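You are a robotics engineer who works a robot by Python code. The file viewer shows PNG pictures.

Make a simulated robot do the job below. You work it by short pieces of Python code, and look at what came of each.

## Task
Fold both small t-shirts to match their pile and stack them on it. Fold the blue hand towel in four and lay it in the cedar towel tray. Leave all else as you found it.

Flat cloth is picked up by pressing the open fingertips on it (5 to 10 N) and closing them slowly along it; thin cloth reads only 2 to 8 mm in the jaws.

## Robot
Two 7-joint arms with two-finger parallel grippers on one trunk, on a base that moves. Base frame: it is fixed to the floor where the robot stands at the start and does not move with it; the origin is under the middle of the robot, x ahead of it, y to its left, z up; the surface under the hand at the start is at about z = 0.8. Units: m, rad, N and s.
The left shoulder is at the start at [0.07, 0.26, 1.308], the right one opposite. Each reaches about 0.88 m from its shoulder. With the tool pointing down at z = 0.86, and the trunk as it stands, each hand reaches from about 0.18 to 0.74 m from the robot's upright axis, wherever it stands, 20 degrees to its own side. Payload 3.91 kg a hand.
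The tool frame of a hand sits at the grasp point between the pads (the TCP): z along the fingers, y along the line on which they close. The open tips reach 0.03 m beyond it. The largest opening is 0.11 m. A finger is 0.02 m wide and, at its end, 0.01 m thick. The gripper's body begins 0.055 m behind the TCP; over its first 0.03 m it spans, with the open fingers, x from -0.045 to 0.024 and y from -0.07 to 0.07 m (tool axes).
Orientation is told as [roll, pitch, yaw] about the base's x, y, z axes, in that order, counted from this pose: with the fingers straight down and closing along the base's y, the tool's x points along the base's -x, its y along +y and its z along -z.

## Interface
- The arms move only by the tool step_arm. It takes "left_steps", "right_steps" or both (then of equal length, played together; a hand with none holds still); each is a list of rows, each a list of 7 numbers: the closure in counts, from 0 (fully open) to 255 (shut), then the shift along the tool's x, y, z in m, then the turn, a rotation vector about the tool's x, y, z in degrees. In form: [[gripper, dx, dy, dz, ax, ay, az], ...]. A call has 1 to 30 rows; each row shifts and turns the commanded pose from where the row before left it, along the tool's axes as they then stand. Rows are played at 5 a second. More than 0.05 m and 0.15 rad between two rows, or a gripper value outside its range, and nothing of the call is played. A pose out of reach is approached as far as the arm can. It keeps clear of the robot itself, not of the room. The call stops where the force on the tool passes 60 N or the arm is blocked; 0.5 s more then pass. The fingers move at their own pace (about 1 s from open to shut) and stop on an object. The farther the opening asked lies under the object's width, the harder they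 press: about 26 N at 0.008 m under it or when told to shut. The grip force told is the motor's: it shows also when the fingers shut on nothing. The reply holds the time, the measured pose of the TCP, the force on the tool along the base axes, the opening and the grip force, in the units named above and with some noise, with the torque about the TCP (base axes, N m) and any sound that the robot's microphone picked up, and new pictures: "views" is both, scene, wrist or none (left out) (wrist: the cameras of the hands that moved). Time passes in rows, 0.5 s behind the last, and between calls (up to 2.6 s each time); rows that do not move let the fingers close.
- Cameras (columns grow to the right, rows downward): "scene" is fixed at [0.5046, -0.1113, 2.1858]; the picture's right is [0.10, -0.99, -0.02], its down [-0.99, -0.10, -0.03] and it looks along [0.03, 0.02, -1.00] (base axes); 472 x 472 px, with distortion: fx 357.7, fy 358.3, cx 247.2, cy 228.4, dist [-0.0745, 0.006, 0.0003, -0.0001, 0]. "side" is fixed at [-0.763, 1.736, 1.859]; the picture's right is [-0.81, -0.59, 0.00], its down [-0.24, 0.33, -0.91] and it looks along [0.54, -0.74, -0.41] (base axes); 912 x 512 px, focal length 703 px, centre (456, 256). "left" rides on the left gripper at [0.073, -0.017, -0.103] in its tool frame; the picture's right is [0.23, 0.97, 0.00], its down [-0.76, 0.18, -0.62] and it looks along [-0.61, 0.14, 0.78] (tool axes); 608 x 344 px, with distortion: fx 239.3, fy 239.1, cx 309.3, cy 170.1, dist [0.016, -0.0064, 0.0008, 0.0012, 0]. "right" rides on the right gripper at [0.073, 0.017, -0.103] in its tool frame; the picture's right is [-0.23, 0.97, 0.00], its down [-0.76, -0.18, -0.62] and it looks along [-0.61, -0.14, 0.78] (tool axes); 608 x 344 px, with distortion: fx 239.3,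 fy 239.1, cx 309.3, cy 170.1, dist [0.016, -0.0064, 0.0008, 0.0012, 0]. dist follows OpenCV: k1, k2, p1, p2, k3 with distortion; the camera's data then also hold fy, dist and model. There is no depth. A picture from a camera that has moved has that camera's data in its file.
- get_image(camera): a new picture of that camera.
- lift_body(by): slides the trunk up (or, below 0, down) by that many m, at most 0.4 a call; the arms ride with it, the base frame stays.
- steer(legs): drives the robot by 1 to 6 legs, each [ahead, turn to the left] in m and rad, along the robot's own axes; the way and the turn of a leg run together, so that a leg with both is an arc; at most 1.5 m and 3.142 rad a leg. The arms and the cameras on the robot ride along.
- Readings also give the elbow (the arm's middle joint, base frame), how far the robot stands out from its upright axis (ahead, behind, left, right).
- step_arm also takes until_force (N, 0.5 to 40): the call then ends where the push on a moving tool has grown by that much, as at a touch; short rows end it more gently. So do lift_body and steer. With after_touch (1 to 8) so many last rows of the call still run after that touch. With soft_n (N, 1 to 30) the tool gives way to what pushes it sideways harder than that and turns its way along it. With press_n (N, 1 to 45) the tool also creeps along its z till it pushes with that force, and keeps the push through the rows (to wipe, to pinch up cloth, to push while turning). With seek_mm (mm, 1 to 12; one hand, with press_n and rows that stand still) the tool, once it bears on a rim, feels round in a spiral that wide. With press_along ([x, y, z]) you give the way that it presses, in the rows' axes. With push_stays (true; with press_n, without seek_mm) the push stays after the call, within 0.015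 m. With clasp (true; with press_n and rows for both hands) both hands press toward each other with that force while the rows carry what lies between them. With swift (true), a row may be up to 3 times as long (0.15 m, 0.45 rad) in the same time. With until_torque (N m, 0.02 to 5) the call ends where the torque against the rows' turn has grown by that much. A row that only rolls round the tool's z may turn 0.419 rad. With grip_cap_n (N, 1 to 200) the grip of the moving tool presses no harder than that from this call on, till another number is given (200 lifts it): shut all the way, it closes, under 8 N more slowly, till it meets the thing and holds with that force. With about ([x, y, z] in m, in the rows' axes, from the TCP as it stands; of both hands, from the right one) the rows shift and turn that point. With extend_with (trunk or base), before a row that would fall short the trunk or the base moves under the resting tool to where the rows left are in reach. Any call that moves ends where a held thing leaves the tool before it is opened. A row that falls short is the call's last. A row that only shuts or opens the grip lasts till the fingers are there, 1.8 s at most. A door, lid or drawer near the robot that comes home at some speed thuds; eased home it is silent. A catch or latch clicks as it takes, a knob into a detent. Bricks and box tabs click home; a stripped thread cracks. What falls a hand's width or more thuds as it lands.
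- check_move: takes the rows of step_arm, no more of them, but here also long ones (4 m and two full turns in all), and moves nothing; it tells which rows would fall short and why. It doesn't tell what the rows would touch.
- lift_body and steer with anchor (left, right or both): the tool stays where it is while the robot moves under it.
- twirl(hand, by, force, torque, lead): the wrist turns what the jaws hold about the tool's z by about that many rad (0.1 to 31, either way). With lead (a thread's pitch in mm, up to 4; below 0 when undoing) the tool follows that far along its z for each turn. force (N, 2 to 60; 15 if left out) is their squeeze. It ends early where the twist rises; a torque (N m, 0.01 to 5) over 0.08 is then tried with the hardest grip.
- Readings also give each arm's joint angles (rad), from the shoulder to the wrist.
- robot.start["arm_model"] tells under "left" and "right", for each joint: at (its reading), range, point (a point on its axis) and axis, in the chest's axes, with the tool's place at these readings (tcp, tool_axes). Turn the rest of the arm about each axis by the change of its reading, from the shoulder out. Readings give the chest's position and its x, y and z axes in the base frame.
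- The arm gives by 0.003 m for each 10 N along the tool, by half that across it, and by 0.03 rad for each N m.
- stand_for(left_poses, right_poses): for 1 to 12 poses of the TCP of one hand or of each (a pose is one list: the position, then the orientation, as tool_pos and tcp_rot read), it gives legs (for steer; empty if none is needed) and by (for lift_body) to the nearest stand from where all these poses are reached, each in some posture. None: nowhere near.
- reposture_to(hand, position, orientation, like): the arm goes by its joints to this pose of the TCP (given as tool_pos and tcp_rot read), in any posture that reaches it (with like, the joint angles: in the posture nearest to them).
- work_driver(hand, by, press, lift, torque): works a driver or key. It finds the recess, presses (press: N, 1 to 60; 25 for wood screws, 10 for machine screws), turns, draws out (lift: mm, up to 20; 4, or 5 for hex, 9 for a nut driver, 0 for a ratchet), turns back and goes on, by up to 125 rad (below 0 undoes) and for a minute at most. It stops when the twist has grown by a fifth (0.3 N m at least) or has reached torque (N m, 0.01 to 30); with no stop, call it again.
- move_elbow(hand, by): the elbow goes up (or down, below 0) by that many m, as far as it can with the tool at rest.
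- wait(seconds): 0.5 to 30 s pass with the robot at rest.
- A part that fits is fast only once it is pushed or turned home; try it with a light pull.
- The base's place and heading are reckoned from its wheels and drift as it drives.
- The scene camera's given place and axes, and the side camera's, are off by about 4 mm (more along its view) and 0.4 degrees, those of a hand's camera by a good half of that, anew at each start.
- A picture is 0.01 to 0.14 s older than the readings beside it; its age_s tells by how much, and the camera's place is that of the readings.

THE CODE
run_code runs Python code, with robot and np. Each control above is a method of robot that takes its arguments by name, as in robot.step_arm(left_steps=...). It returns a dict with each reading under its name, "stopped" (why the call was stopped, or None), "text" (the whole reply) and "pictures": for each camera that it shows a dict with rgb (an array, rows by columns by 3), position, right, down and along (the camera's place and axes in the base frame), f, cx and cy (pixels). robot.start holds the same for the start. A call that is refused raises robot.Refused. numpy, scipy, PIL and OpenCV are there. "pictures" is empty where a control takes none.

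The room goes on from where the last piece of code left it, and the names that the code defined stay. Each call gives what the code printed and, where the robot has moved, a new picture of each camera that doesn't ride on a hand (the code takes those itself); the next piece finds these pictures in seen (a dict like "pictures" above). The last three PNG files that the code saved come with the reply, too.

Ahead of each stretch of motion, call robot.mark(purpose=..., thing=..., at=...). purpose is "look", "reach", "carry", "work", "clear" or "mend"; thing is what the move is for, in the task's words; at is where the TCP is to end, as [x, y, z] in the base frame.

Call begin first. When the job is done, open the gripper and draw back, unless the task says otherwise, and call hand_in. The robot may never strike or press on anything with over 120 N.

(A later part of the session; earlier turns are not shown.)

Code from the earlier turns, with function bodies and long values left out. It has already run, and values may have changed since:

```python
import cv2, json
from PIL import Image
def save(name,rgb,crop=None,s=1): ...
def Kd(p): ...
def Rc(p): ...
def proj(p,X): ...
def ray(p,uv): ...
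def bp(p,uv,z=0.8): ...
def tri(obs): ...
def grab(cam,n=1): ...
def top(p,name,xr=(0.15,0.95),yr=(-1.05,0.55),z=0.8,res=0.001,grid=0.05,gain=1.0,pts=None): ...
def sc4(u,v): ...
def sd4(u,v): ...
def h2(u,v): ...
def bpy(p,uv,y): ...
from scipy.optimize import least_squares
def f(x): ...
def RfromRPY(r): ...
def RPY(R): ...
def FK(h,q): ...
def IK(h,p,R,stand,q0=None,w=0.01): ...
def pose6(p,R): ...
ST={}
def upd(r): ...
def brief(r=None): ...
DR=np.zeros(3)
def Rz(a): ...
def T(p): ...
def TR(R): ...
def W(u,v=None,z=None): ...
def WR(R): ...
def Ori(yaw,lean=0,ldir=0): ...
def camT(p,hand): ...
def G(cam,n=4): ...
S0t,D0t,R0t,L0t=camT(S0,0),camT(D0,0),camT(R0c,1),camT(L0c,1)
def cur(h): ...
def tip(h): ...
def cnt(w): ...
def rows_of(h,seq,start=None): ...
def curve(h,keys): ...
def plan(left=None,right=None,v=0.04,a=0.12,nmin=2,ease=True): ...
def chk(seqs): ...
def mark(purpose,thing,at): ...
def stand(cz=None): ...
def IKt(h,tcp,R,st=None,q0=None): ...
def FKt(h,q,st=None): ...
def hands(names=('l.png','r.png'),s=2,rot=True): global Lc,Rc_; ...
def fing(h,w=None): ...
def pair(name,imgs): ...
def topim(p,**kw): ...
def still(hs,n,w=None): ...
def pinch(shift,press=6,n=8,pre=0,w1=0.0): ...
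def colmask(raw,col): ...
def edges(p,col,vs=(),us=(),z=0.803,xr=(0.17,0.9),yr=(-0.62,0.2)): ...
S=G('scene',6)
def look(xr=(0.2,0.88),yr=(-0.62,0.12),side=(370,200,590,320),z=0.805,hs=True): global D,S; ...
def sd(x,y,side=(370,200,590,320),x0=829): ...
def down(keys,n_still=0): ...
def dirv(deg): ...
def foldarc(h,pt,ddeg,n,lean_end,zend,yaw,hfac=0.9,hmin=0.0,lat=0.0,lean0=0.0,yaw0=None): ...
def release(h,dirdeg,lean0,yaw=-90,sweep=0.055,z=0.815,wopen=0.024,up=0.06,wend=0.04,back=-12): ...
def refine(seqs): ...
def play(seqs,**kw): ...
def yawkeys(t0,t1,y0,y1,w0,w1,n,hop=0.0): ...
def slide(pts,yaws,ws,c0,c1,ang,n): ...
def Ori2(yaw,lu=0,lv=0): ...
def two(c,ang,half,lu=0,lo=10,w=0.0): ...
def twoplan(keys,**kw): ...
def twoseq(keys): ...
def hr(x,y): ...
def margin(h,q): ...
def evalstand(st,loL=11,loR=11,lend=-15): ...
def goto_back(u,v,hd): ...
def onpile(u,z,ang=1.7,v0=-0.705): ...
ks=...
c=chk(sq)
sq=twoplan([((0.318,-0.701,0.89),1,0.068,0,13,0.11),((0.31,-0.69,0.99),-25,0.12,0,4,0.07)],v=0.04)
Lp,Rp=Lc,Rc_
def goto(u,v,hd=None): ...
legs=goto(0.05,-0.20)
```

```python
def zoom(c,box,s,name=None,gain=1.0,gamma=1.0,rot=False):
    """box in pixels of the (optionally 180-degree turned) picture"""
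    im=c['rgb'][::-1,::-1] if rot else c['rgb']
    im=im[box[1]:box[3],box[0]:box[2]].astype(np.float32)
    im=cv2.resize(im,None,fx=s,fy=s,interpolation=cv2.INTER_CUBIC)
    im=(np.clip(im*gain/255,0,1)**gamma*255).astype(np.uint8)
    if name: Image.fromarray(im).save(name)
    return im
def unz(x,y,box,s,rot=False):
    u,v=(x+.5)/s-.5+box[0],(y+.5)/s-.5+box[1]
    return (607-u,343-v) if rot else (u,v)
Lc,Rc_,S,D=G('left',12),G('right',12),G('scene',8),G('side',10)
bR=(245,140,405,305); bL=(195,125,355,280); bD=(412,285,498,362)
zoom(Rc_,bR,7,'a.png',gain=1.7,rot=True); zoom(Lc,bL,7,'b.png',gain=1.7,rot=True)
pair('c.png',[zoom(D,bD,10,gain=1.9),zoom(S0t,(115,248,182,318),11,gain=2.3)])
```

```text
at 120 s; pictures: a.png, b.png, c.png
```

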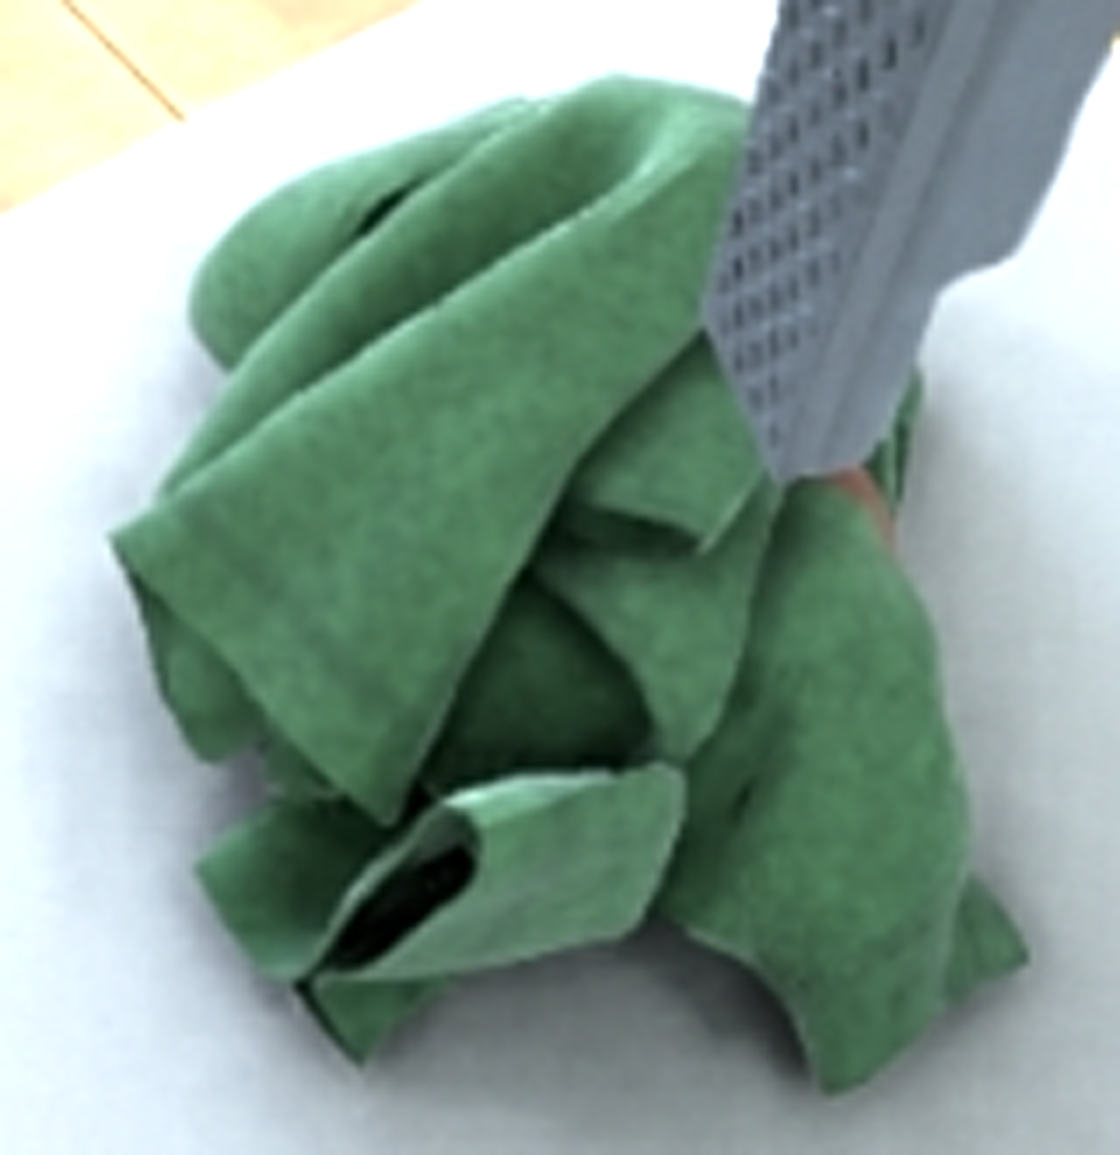

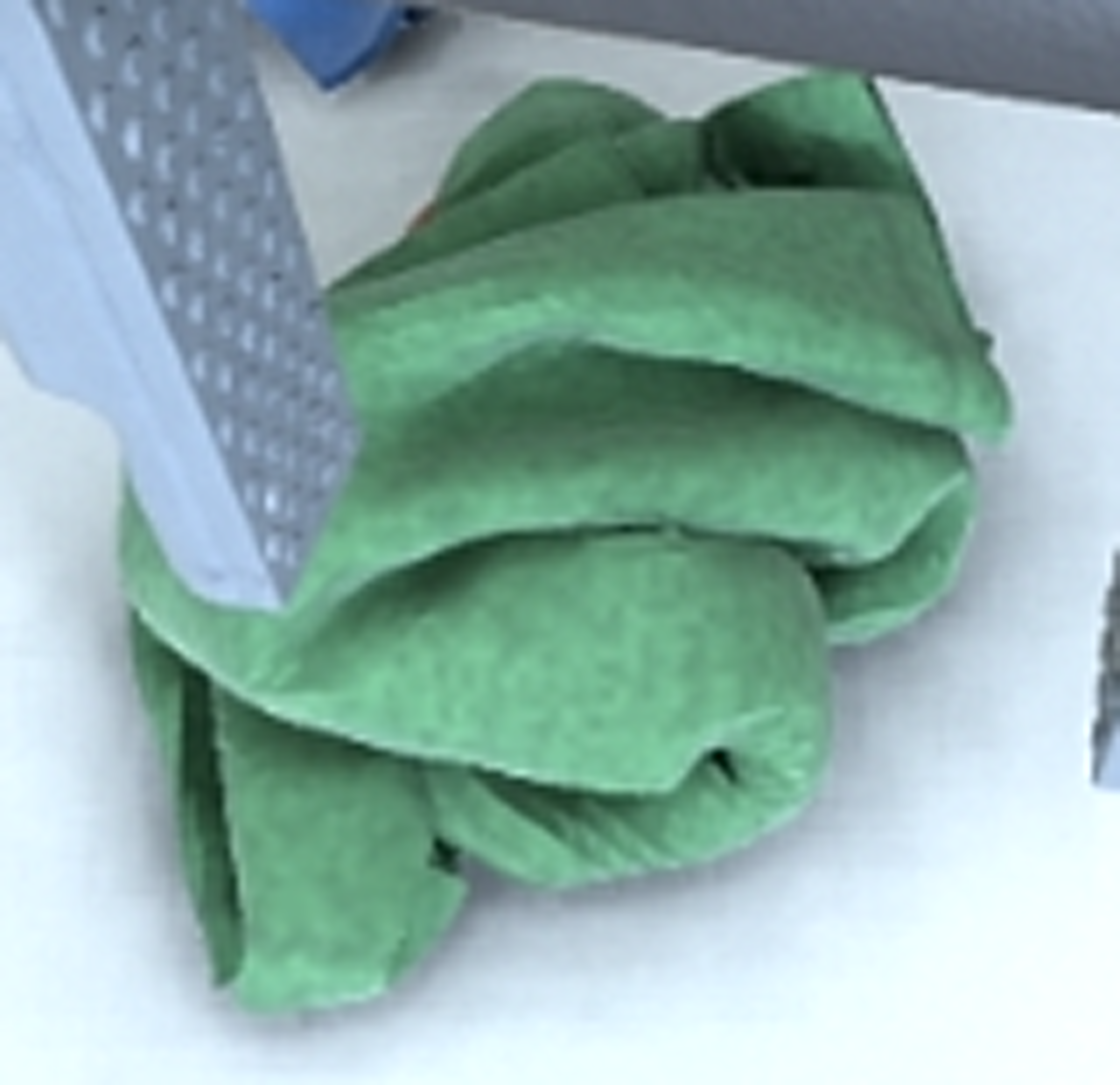

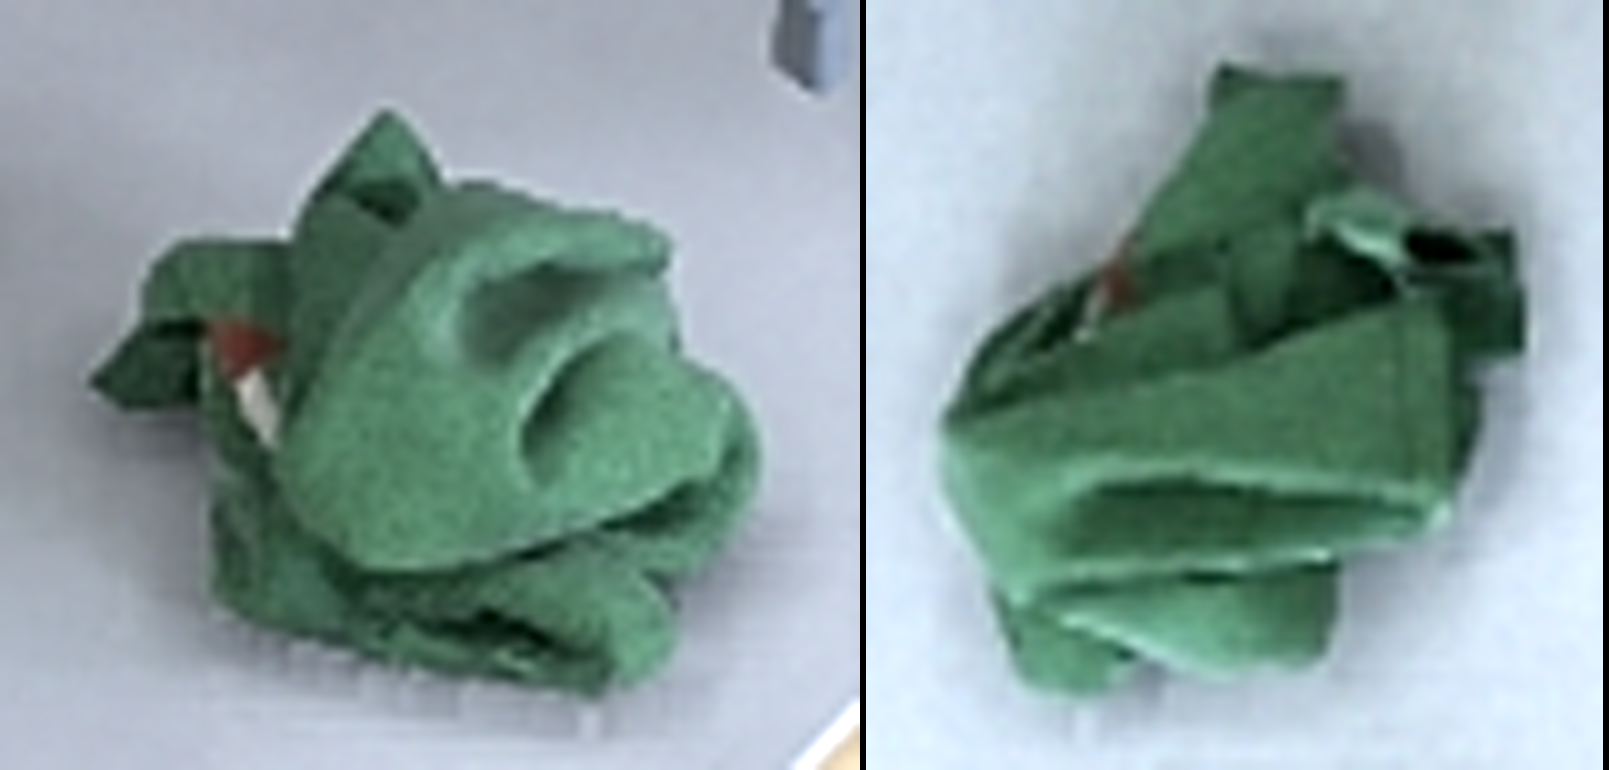

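```python
fR=lambda x,y:(Rc_,unz(x,y,bR,7,True)); fL=lambda x,y:(Lc,unz(x,y,bL,7,True)); fD=lambda x,y:(D,unz(x,y,bD,10)); fS=lambda x,y:(S0t,unz(x-866,y,(115,248),11))
def tp(n,*obs):
    X,e=tri(list(obs)); print(n,X.round(3),[x.tolist() for x in e]); return X
tp('A',fR(385,822),fL(915,192)); tp('A',fR(385,822),fS(1443,295))
tp('B',fR(110,538),fL(1003,440)); tp('B',fR(110,538),fS(1443,520))
tp('cuff top',fR(480,810),fS(1405,235)); tp('cuff top2',fR(680,770),fS(1310,215));
tp('cuff end',fR(300,985),fS(1512,232));tp('cuff end2',fR(197,868),fS(1525,352))
tp('far tip1',fR(830,1092),fS(1345,78)); tp('far tip2',fR(1028,960),fS(1218,65),fD(90,380))
tp('little',fR(705,550),fS(1232,290)); tp('lower hem',fR(205,762),fS(1478,400))
print('table corner R',bp(Rc_,hr(738,226),0.8).round(3), 'edge L',bp(Lc,hr(700,596),0.8).round(3),bp(Lc,hr(1200,490),0.8).round(3),bp(Lc,hr(240,460),0.8).round(3))
pair('a.png',[topim(c,xr=(0.1,0.6),yr=(0.05,0.55),res=0.0009,z=0.8,gain=g) for c,g in((S0t,1.5),(Lc,1.1),(Rc_,1.1))])
```

```text
A [0.377 0.16  0.851] [[2.5, -0.6], [1.7, 0.4]]
A [0.36  0.179 0.796] [[-0.9, 0.7], [0.4, 0.0]]
B [0.303 0.159 0.846] [[-0.9, 0.2], [-0.8, -0.1]]
B [0.284 0.17  0.817] [[-2.6, 2.2], [1.3, -0.0]]
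cuff top [0.384 0.18  0.844] [[-1.4, 0.8], [0.5, 0.1]]
cuff top2 [0.388 0.229 0.798] [[0.4, -0.0], [-0.1, -0.1]]
cuff end [0.387 0.141 0.847] [[-1.8, 2.9], [0.9, -0.3]]
cuff end2 [0.34  0.149 0.789] [[-1.8, 2.5], [1.0, -0.3]]
far tip1 [0.435 0.25  0.677] [[1.9, 1.4], [-0.2, -0.8]]
far tip2 [0.446 0.255 0.802] [[3.3, 7.2], [1.5, -1.2], [-1.4, 0.1]]
little [0.366 0.248 0.832] [[2.2, 0.0], [-0.6, -0.6]]
lower hem [0.322 0.164 0.787] [[-2.7, 2.9], [1.4, -0.2]]
table corner R [0.195 0.514 0.8  ] edge L [0.17  0.184 0.8  ] [ 0.16  -0.193  0.8  ] [0.327 0.477 0.8  ]
at 120 s; pictures: a.png
```

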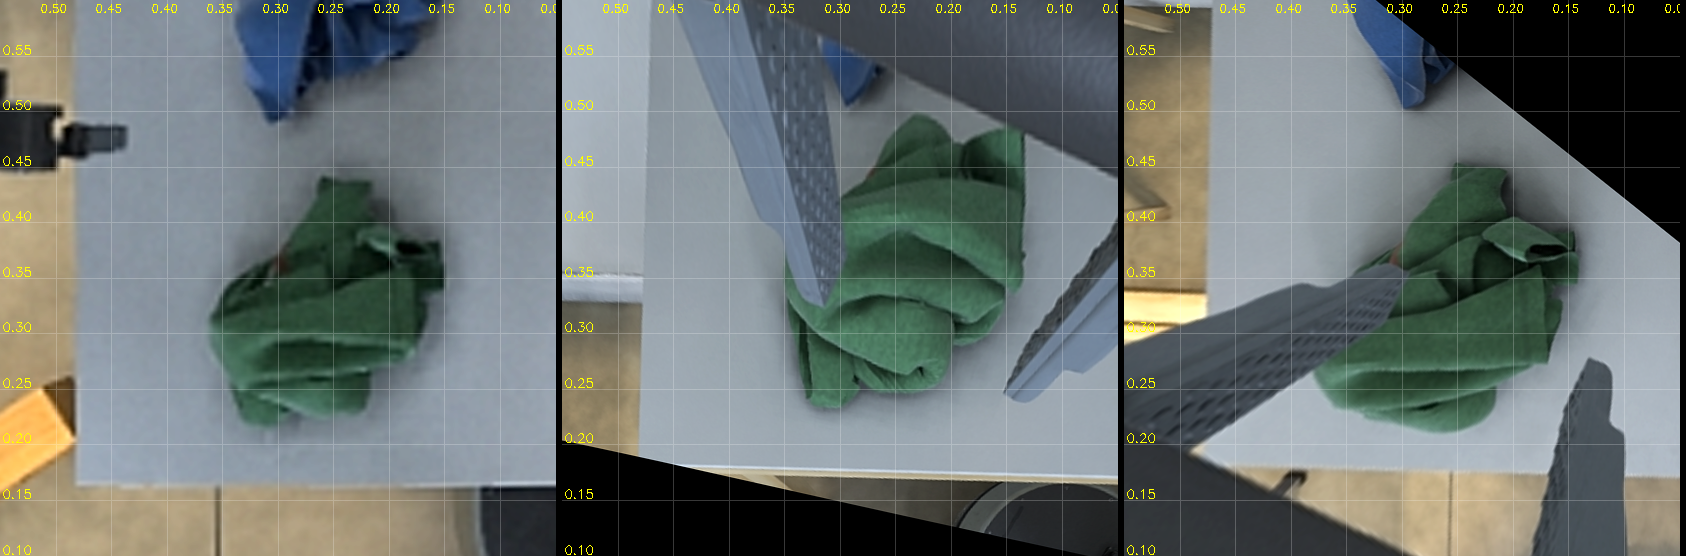

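```python
def edge_pts(c,kind,ts,pos,half=0.035):
    out=[]
    for t in ts:
        s=np.arange(-half,half,0.0005); o=np.arange(-0.004,0.0041,0.002)
        if kind=='u': X=np.stack(np.broadcast_arrays((pos+s)[:,None],(t+o)[None,:],0.8),-1); sg=1
        else: X=np.stack(np.broadcast_arrays((t+o)[None,:],(pos-s)[:,None],0.8),-1); sg=-1
        if ((X[0,0]-c['position'])@Rc(c)[2])<0.05: continue
        uv=proj(c,X).astype(np.float32); H,Wd=c['rgb'].shape[:2]
        if uv.min()<2 or uv[...,0].max()>Wd-3 or uv[...,1].max()>H-3: continue
        px=cv2.remap(c['rgb'].astype(np.float32),uv[...,0],uv[...,1],cv2.INTER_LINEAR).mean(1)
        f=(px[:,2]-px[:,0])/px.sum(1)
        a,b=f[:16].mean(),f[-16:].mean()
        if not(a<-0.03 and b>0.01 and px[-16:].mean()>90): continue
        thr=(a+b)/2; k=np.where((f[:-1]<thr)&(f[1:]>=thr))[0]
        if len(k)!=1: continue
        x=pos+sg*s[k[0]]; out.append((x,t) if kind=='u' else (t,x))
    return np.array(out).reshape(-1,2)
eu=edge_pts(S0t,'u',np.arange(-0.9,0.46,0.03),0.163); ev=edge_pts(S0t,'v',np.arange(0.2,0.8,0.03),0.482)
print(eu.round(3).T,ev.round(3).T)
for c in(Lc,Rc_): print(edge_pts(c,'u',np.arange(-0.9,0.46,0.03),0.168).round(3).T,edge_pts(c,'v',np.arange(0.2,0.8,0.03),0.478).round(3).T)
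```

```text
[[ 0.162  0.163  0.163  0.161  0.162  0.163  0.162  0.163  0.164  0.164
   0.163  0.162  0.163  0.163]
 [-0.9   -0.87  -0.84   0.15   0.18   0.21   0.24   0.27   0.3    0.33
   0.36   0.39   0.42   0.45 ]] [[0.2   0.23  0.26  0.29  0.32  0.35  0.38  0.41  0.44  0.53  0.56  0.59
  0.62  0.65  0.68  0.71 ]
 [0.483 0.484 0.483 0.484 0.483 0.481 0.482 0.483 0.482 0.484 0.484 0.484
  0.484 0.485 0.485 0.486]]
[[ 0.163  0.165  0.166  0.167  0.168  0.169  0.174]
 [-0.15  -0.12  -0.09  -0.06  -0.03   0.     0.21 ]] [[0.23  0.26  0.29  0.32 ]
 [0.481 0.48  0.48  0.478]]
[[ 0.154  0.167  0.17   0.171  0.171  0.174  0.175  0.175  0.176  0.176
   0.177  0.179]
 [-0.12  -0.09   0.03   0.06   0.09   0.18   0.21   0.24   0.27   0.3
   0.33   0.36 ]] [[0.35  0.38  0.41  0.44  0.47  0.5   0.53  0.56  0.59 ]
 [0.477 0.476 0.476 0.475 0.474 0.473 0.473 0.472 0.473]]
at 120 s; pictures: none, as the robot has not moved
```

```python
def recam(c,d):
    c=dict(c); R=Rz(d[2]); c['position']=R@c['position']+np.array([d[0],d[1],0])
    for k in('right','down','along'): c[k]=R@c[k]
    return c
def apply_drift(d):
    t=Rz(d[2])@np.array([DR[0],DR[1],0]); DR[:]=[t[0]+d[0],t[1]+d[1],DR[2]+d[2]]
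def calib(cams,extra=()):
    U=np.vstack([edge_pts(c,'u',np.arange(-1.0,0.46,0.02),0.163) for c in cams]); V=np.vstack([edge_pts(c,'v',np.arange(0.2,0.8,0.02),0.482) for c in cams])
    def tf(P,d): return P@Rz(d[2])[:2,:2].T+d[:2]
    def f(d):
        return np.r_[tf(U,d)[:,0]-0.1627,tf(V,d)[:,1]-(0.482+0.004*(V[:,0]-0.2)),[x for a,b in extra for x in 3*(tf(np.array([a[:2]]),d)[0]-b[:2])],0.05*d[:2],0.02*d[2]]
    s=least_squares(f,np.zeros(3),loss='soft_l1',f_scale=0.001); print('drift',s.x[:2].round(4),np.degrees(s.x[2]).round(2),len(U),len(V),np.abs(s.fun).mean().round(4)); return s.x
d=calib([Lc,Rc_]); apply_drift(d); Lc,Rc_=recam(Lc,d),recam(Rc_,d)
tp('A',fR(385,822),fL(915,192),fS(1443,295))
tp('B',fR(110,538),fL(1003,440),fS(1443,520))
tp('cuff top',fR(480,810),fS(1405,235),fD(388,110)); tp('cuff top2',fR(680,770),fS(1310,215),fD(388,110))
tp('far tip2',fR(1028,960),fS(1218,65),fD(90,380))
tp('little',fR(705,550),fS(1232,290)); tp('lower hem',fR(205,762),fS(1478,400))
tp('seam',fR(575,465),fS(1250,345)); brief()
```

```text
drift [-0.0055 -0.005 ] 1.67 26 20 0.0008
A [0.366 0.167 0.852] [[2.6, 0.2], [1.8, 0.3], [0.1, -0.2]]
B [0.29  0.165 0.848] [[-1.1, 2.5], [-0.2, -0.6], [0.8, -0.6]]
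cuff top [0.385 0.175 0.875] [[-0.7, -1.8], [-0.1, 0.7], [-0.3, -0.2]]
cuff top2 [0.389 0.198 0.883] [[7.5, 5.9], [1.8, 1.5], [-5.5, 0.0]]
far tip2 [0.441 0.258 0.805] [[-0.1, 1.0], [0.4, 0.2], [-0.5, -0.0]]
little [0.368 0.236 0.869] [[0.6, -0.0], [-0.2, -0.1]]
lower hem [0.326 0.16  0.817] [[-1.4, 1.6], [0.7, -0.1]]
seam [0.35  0.223 0.885] [[-1.0, 0.2], [0.3, 0.2]]
t=120.2 stopped=None
 l T=[0.1693 0.2497 1.0192] rpy=[ -0.1  -4.1 -19.9] F=[-0.6 -0.7  0.1] w=0.0695 gf=0.1 q=[ 1.61  0.31 -2.    1.89 -1.09 -0.1   1.62]
 r T=[0.3923 0.15   1.0174] rpy=[ -0.3  -3.9 160.3] F=[-1.5  1.7 -5.1] w=0.0698 gf=0.0 q=[ 1.53  0.35 -1.88  1.81 -1.19 -0.1   1.35]
 base T=[ 0.054 -0.209] hd=60.0 chest z 1.380
at 120 s; pictures: none, as the robot has not moved
```

```python
OA=Ori(180,55,-90); tA=np.array([0.351,0.193,0.853])
mark('reach','green t-shirt',tA-0.03*OA[:,2])
sq=plan(right=[(tA-0.075*OA[:,2]+[0.005,0,0.02],Ori(175,45,-90),0.045),(tA-0.042*OA[:,2],OA,0.045)]); c=chk(sq)
if 'every row' in c['text']: r=play(sq); look(xr=(0.1,0.7),yr=(-0.15,0.5),side=(380,240,540,370),z=0.85)
```

```text
11 rows; check: every row is in reach
t=122.9 stopped=None
 l T=[0.1695 0.2501 1.019 ] rpy=[ -0.1  -4.1 -19.9] F=[-0.7 -0.7  0.2] w=0.0695 gf=0.0 q=[ 1.61  0.31 -2.    1.89 -1.09 -0.1   1.62]
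 r T=[0.3513 0.134  0.8942] rpy=[-5.48e+01 -1.00e-01 -1.76e+02] F=[-0.9  0.3 -4. ] w=0.0459 gf=0.0 q=[ 0.78  0.56 -2.05  1.88  0.78 -0.84 -0.68]
 base T=[ 0.054 -0.209] hd=60.0 chest z 1.380
 >right joints allow a turn about the tool's z of: [4.712, -2.443]
  tip right [0.3513 0.1585 0.8769] err [ 0.0003 -0.0001 -0.0002]
at 123 s; pictures: scene, side, a.png, l.png, r.png
```

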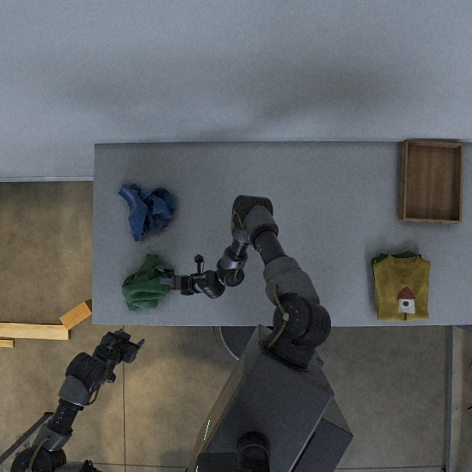

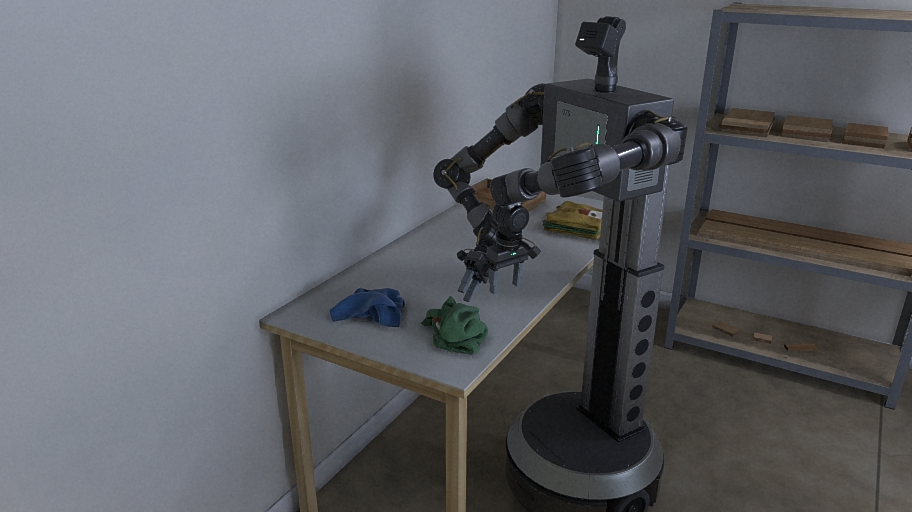

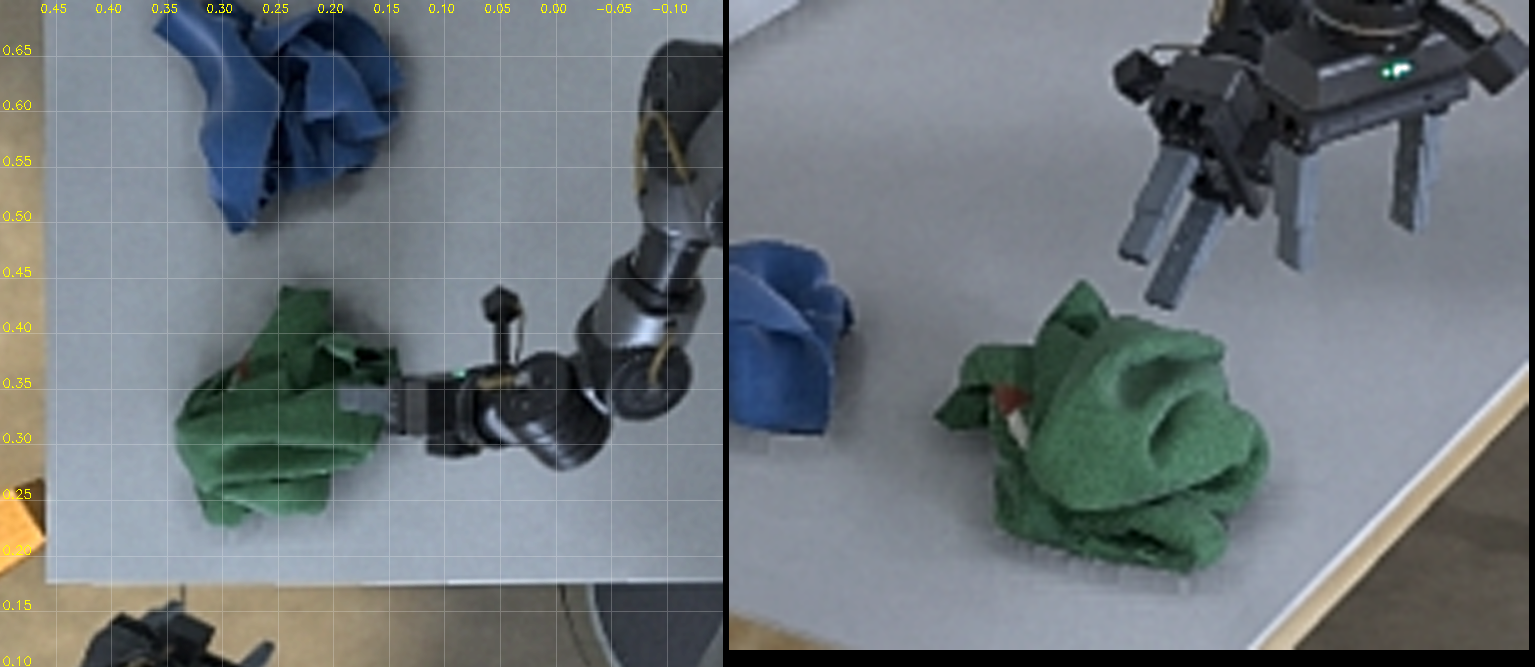

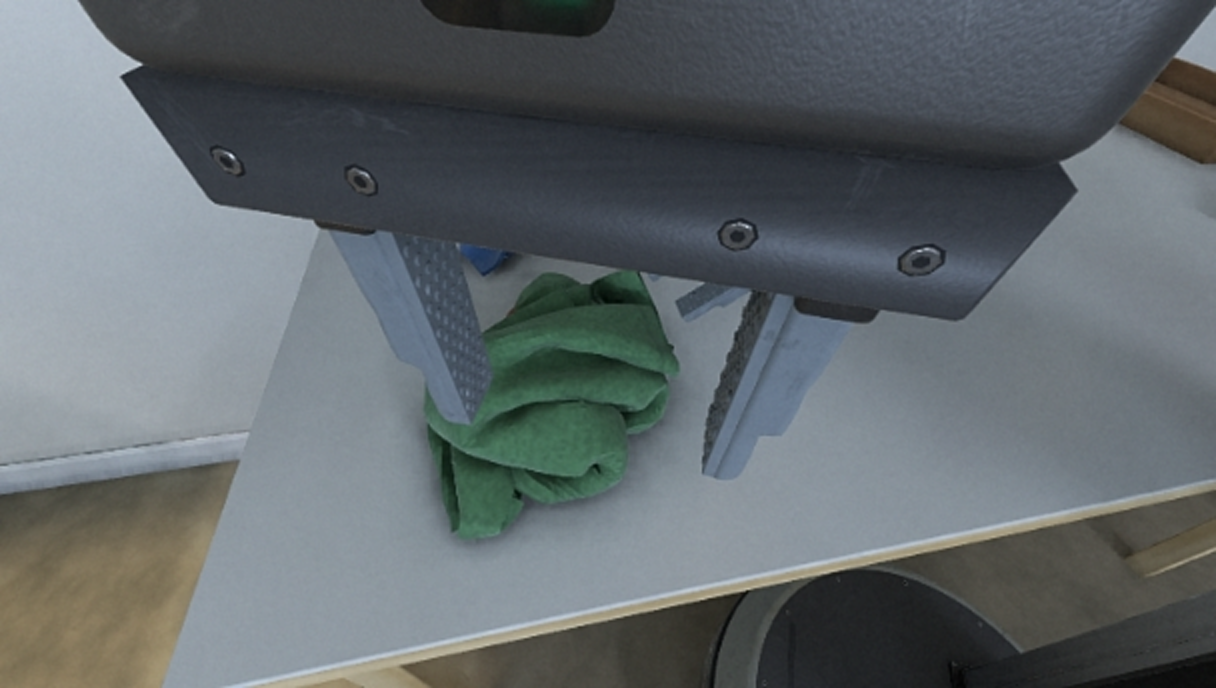

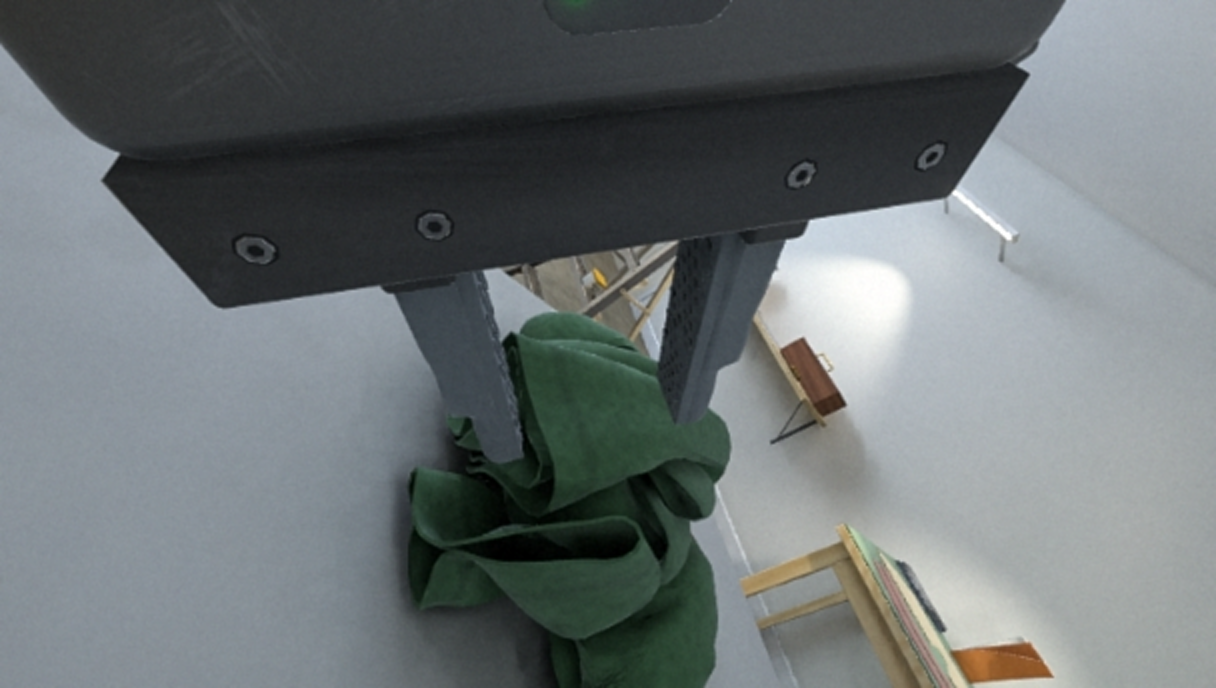

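```python
Rold=fR
Rn=G('right',12); bN=(195,150,380,335)
zoom(Rn,bN,6,'a.png',gain=2.3,gamma=0.85,rot=True)
print(proj(Rn,[0.364,0.17,0.853]), hr(548,513))
```

```text
[324.25689814  92.74257157] (333.25, 86.75)
at 123 s; pictures: a.png
```

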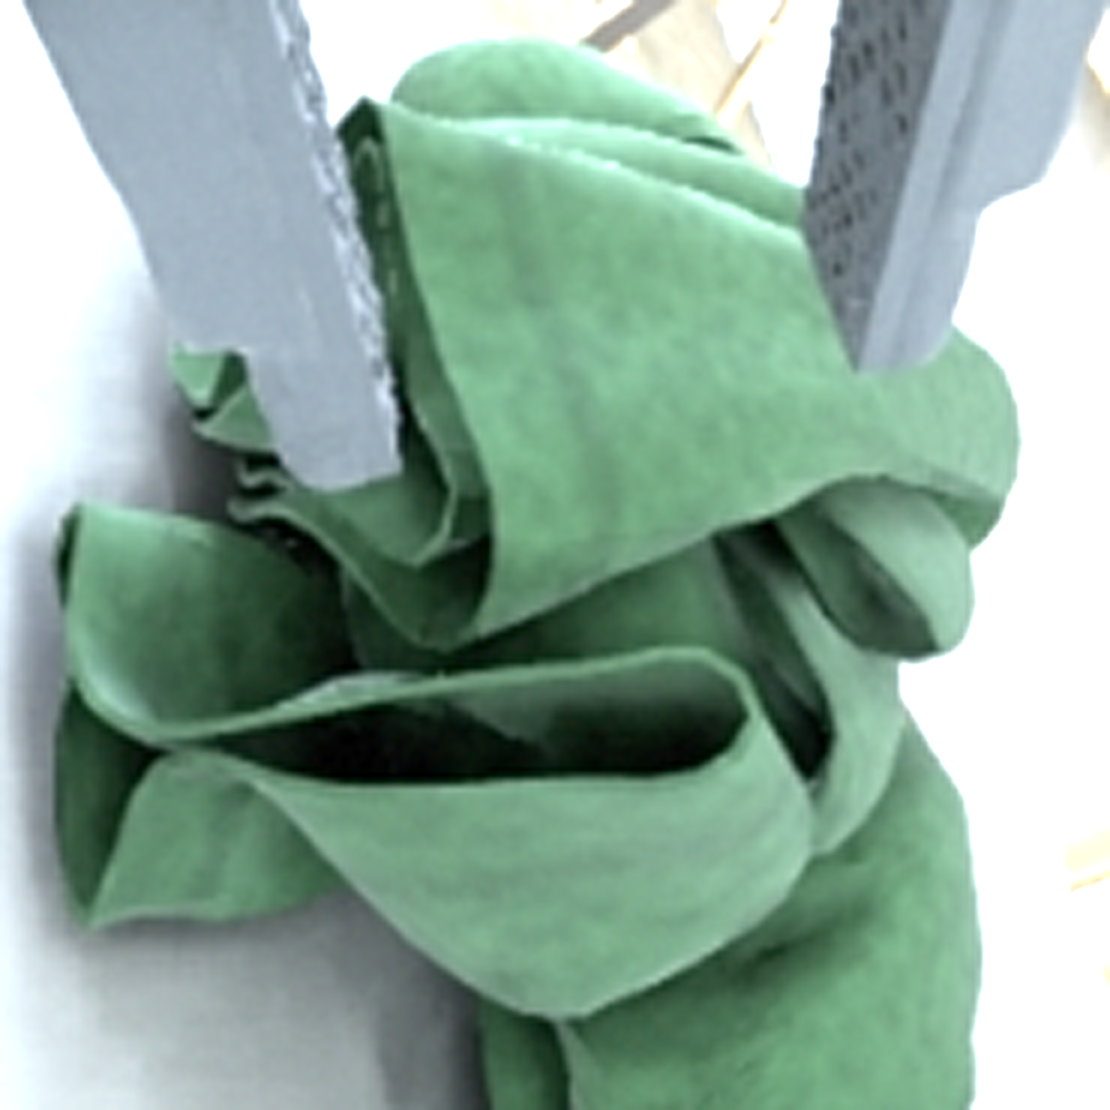

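```python
Ro=recam(Rp,np.zeros(3))
# the earlier right view was overwritten by look(); rebuild its pose from the joint readings of that time
def handcam(h,p,R,like):
    c=dict(like); p0,R0_=cur(h)
    c['position']=p+R@(R0_.T@(like['position']-p0))
    for k in('right','down','along'): c[k]=R@(R0_.T@like[k])
    return c
Ro=handcam('right',np.array([0.3923,0.15,1.0174]),TR(RfromRPY(np.radians([-0.3,-3.9,160.3]))),Rn)
fO=lambda x,y:(Ro,unz(x,y,bR,7,True)); fN=lambda x,y:(Rn,unz(x,y,bN,6,True))
tp('cuff corner',fO(474,820),fN(745,680),fS(1405,240),fD(388,112))
tp('cuff corner',fO(474,820),fN(745,680))
tp('cuff mid',fO(305,978),fN(165,750))
tp('vertex',fO(655,915),fN(575,1018))
tp('wing',fO(197,868),fN(78,505)); tp('wing2',fO(360,1065),fN(92,930)); tp('A',fO(385,822),fN(455,645)); tp('top2',fO(680,770),fN(812,830))
```

```text
cuff corner [0.383 0.174 0.874] [[0.1, 0.1], [-1.6, -5.2], [0.1, 0.6], [0.2, -0.1]]
cuff corner [0.382 0.174 0.874] [[1.1, 1.1], [-0.4, -2.8]]
cuff mid [0.369 0.151 0.817] [[0.3, 0.3], [-0.0, -0.8]]
vertex [0.399 0.203 0.826] [[0.5, 0.6], [-0.1, -1.4]]
wing [0.338 0.147 0.807] [[0.7, 0.5], [-0.2, -1.5]]
wing2 [0.383 0.152 0.803] [[0.3, 0.3], [0.1, -0.9]]
A [0.364 0.172 0.841] [[0.2, 0.2], [-0.1, -0.6]]
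top2 [0.39  0.21  0.859] [[1.5, 1.5], [-0.6, -3.5]]
at 123 s; pictures: none, as the robot has not moved
```

```python
OC=Ori(-90,25,-90); tC=np.array([0.3835,0.184,0.853])
mark('reach','green t-shirt',tC-0.03*OC[:,2])
sq=plan(right=[(np.array([0.37,0.155,0.905]),Ori(-135,40,-90),0.035),(tC-0.045*OC[:,2],OC,0.03),(tC,OC,0.03)],v=0.025,a=0.14); c=chk(sq)
if 'every row' in c['text']:
    r=play(sq); hands(); Rn=G('right',6); zoom(Rn,(195,120,400,300),5,'a.png',gain=2,gamma=0.85,rot=True)
```

```text
16 rows; check: every row is in reach
t=126.6 stopped=None
 l T=[0.1693 0.2502 1.019 ] rpy=[ -0.1  -4.2 -19.9] F=[-0.8 -0.7  0.3] w=0.0695 gf=0.0 q=[ 1.61  0.31 -2.    1.89 -1.09 -0.1   1.62]
 r T=[0.3832 0.1716 0.8806] rpy=[  0.2  25.2 -85.7] F=[-1.4  1.1 -5.7] w=0.0299 gf=0.1 q=[ 1.29  0.35 -2.15  1.72 -0.56 -0.66 -0.92]
 base T=[ 0.054 -0.209] hd=60.0 chest z 1.380
 >right joints allow a turn about the tool's z of: [6.283, -2.269]
  tip right [0.3832 0.1844 0.8535] err [-0.0003  0.0004  0.0005]
at 127 s; pictures: scene, side, l.png, r.png, a.png
```

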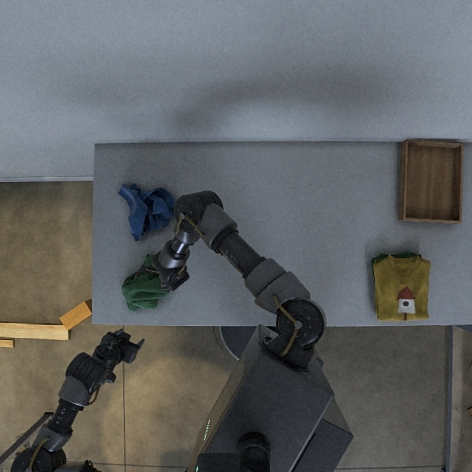

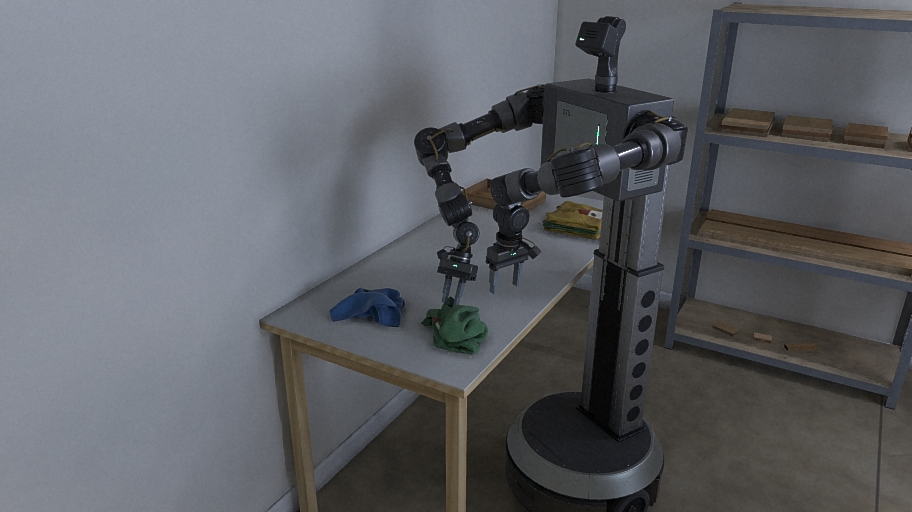

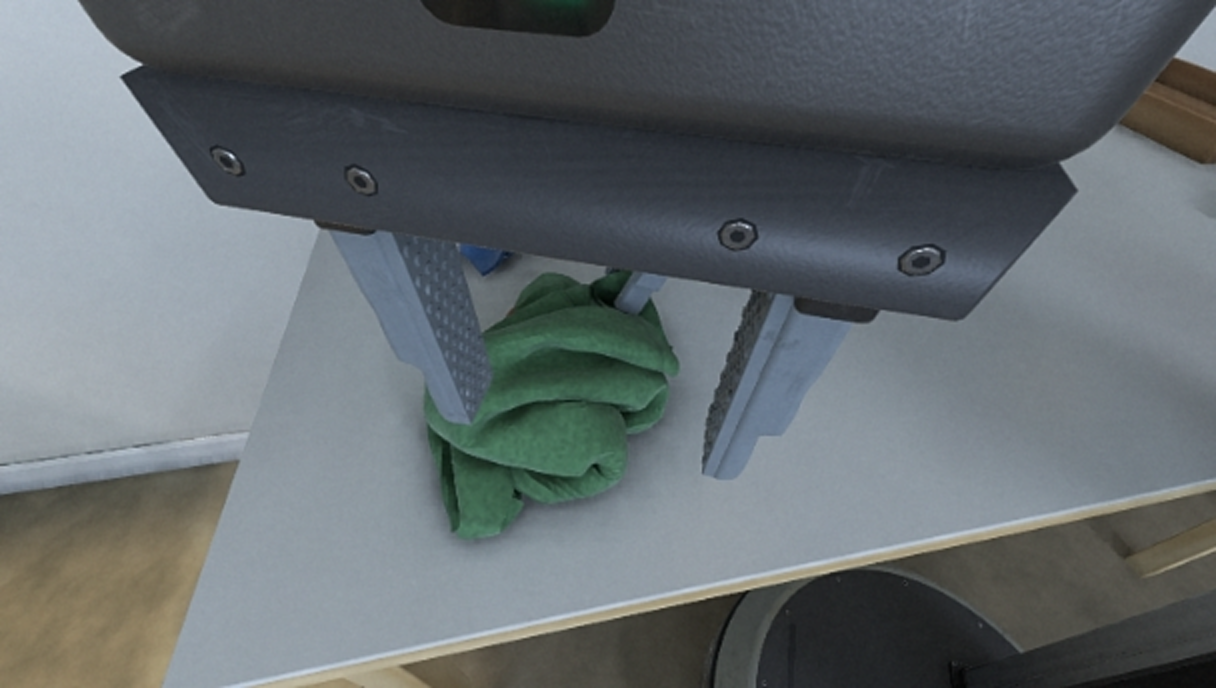

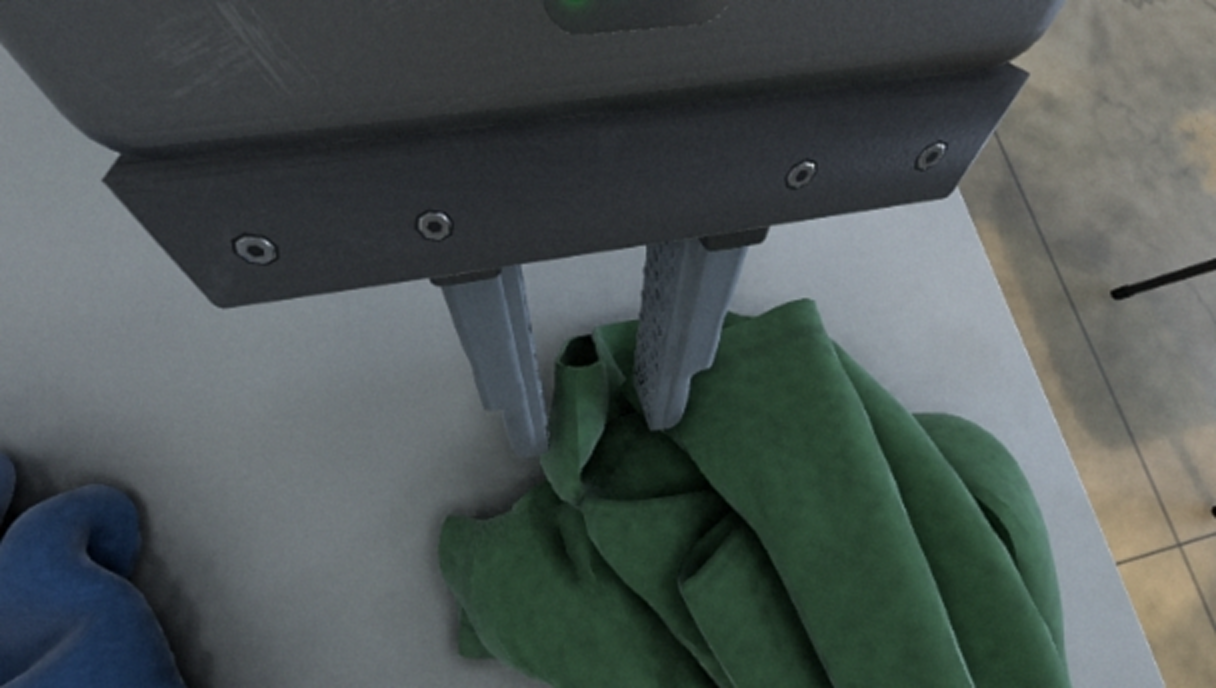

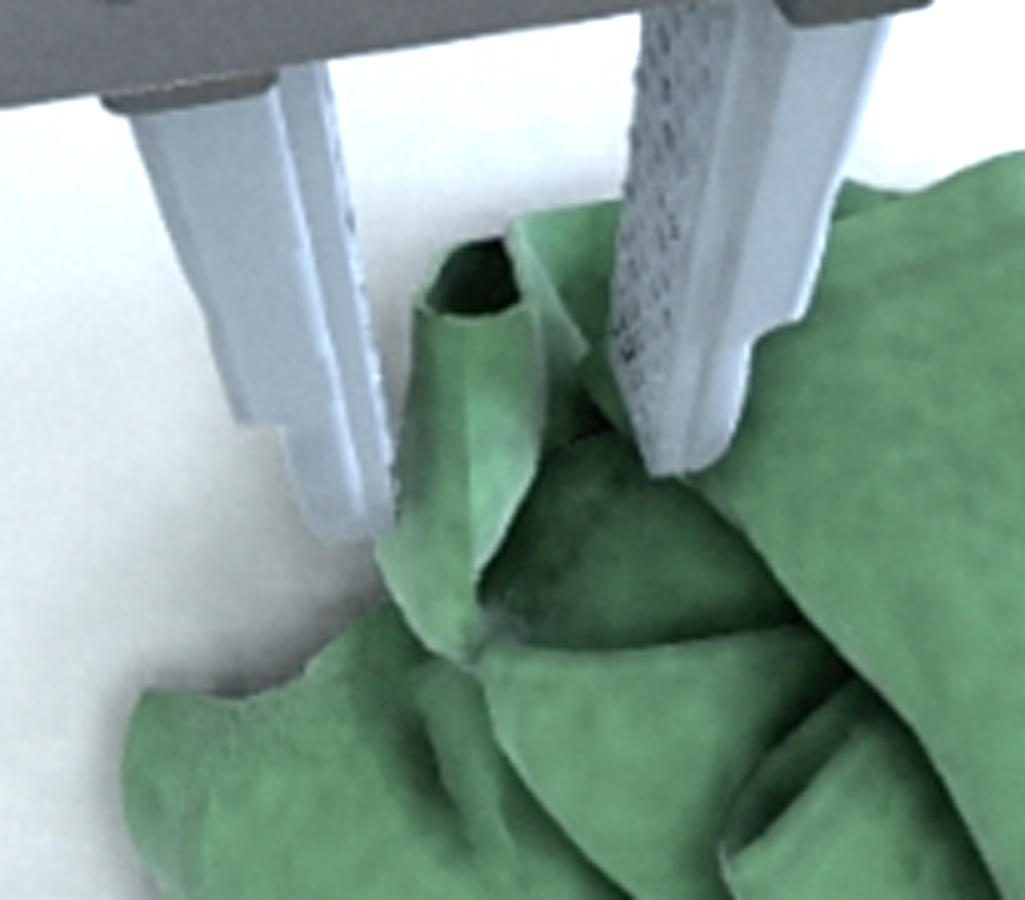

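```python
t0=tip('right')
r=play({'right':[(t0+0.004*OC[:,2],OC,0.015),(t0+0.004*OC[:,2],OC,0.0),(t0+0.004*OC[:,2],OC,0.0)]})
mark('work','green t-shirt',(0.36,0.17,1.44))
sq=plan(right=[((0.385,0.185,0.93),Ori(-90,27,-90),0),((0.375,0.2,1.15),Ori(-90,50,-90),0),((0.36,0.2,1.43),Ori(-90,78,-90),0)],v=0.04); c=chk(sq)
if 'every row' in c['text'] and ST['right_grip_width']>0.001:
    r=play(sq); look(xr=(0.1,0.7),yr=(-0.15,0.5),side=(340,90,600,380),z=0.85)
```

```text
t=127.7 stopped=None
 l T=[0.1695 0.25   1.019 ] rpy=[ -0.1  -4.1 -19.9] F=[-0.6 -0.6  0.1] w=0.0695 gf=0.1 q=[ 1.61  0.31 -2.    1.89 -1.09 -0.1   1.62]
 r T=[0.3834 0.1729 0.877 ] rpy=[  0.2  24.7 -85.7] F=[-1.4  1.5 -5.6] w=0.0025 gf=25.9 q=[ 1.28  0.34 -2.15  1.7  -0.56 -0.65 -0.92]
 base T=[ 0.054 -0.209] hd=60.0 chest z 1.380
 >right joints allow a turn about the tool's z of: [6.283, -2.269]
  tip right [0.3834 0.1855 0.8497] err [ 0.0002 -0.0006 -0.0001]
17 rows; check: right hand would fall short: row 13, 14 (row 13: joint 3, 4 at its end (1 is at the shoulder); short by 0.032 m and 0.052 rad; the last pose is in reach with the trunk moved by -0.05 m; with extend_with the robot looks for a place from which the rows are in reach)
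at 128 s; pictures: scene, side
```

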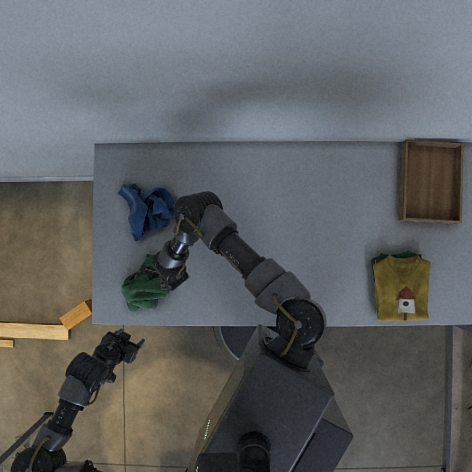

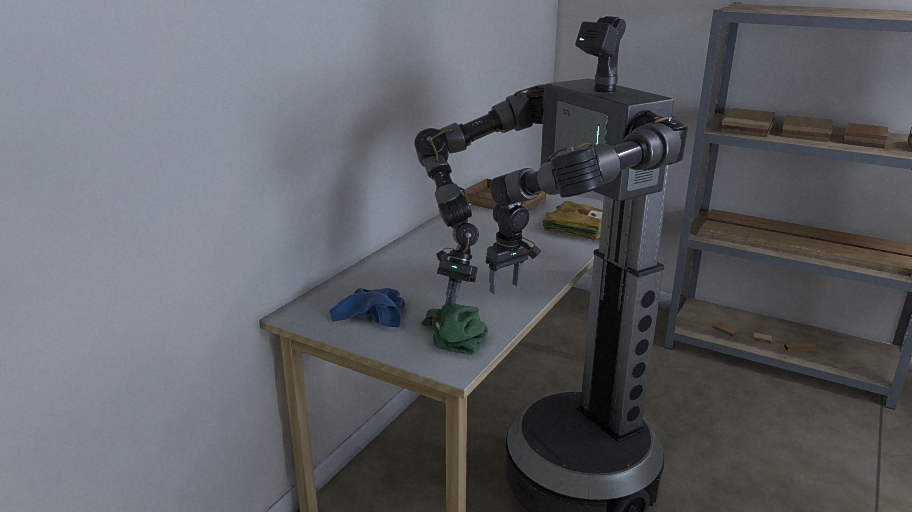

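```python
def Aim(az,el,roll=0):
    """tool points to azimuth az, el deg below level; camera on top at roll 0, jaws close level"""
    return Rz(np.radians(az))@Ori(-180,90-el,180)@Rz(np.radians(roll))
print(np.round(Aim(90,65)-OC,3))
sq=plan(right=[((0.385,0.185,0.93),Aim(92,63),0),((0.385,0.2,1.15),Aim(110,42),0),((0.38,0.21,1.43),Aim(125,15),0)],v=0.04); c=chk(sq)
if 'every row' in c['text']:
    r=play(sq); look(xr=(0.1,0.7),yr=(-0.15,0.5),side=(340,90,600,380),z=0.85)
```

```text
[[ 0.  0.  0.]
 [ 0. -0.  0.]
 [ 0.  0.  0.]]
17 rows; check: every row is in reach
t=131.8 stopped=None
 l T=[0.1697 0.25   1.0188] rpy=[ -0.1  -4.1 -19.9] F=[-0.4 -0.7  0.3] w=0.0695 gf=0.1 q=[ 1.61  0.31 -2.    1.89 -1.09 -0.1   1.62]
 r T=[0.3985 0.1839 1.4381] rpy=[  0.6  75.3 -50.9] F=[-1.  -0.3 -3.5] w=0.0025 gf=26.0 q=[ 2.01  0.97 -1.67  2.2  -0.35 -0.01 -1.2 ]
 base T=[ 0.054 -0.209] hd=60.0 chest z 1.380
 >right joints allow a turn about the tool's z of: [4.189, -1.745]
  tip right [0.3821 0.2078 1.4305] err [ 0.0021 -0.0022  0.0005]
at 133 s; pictures: scene, side, a.png, l.png, r.png
```

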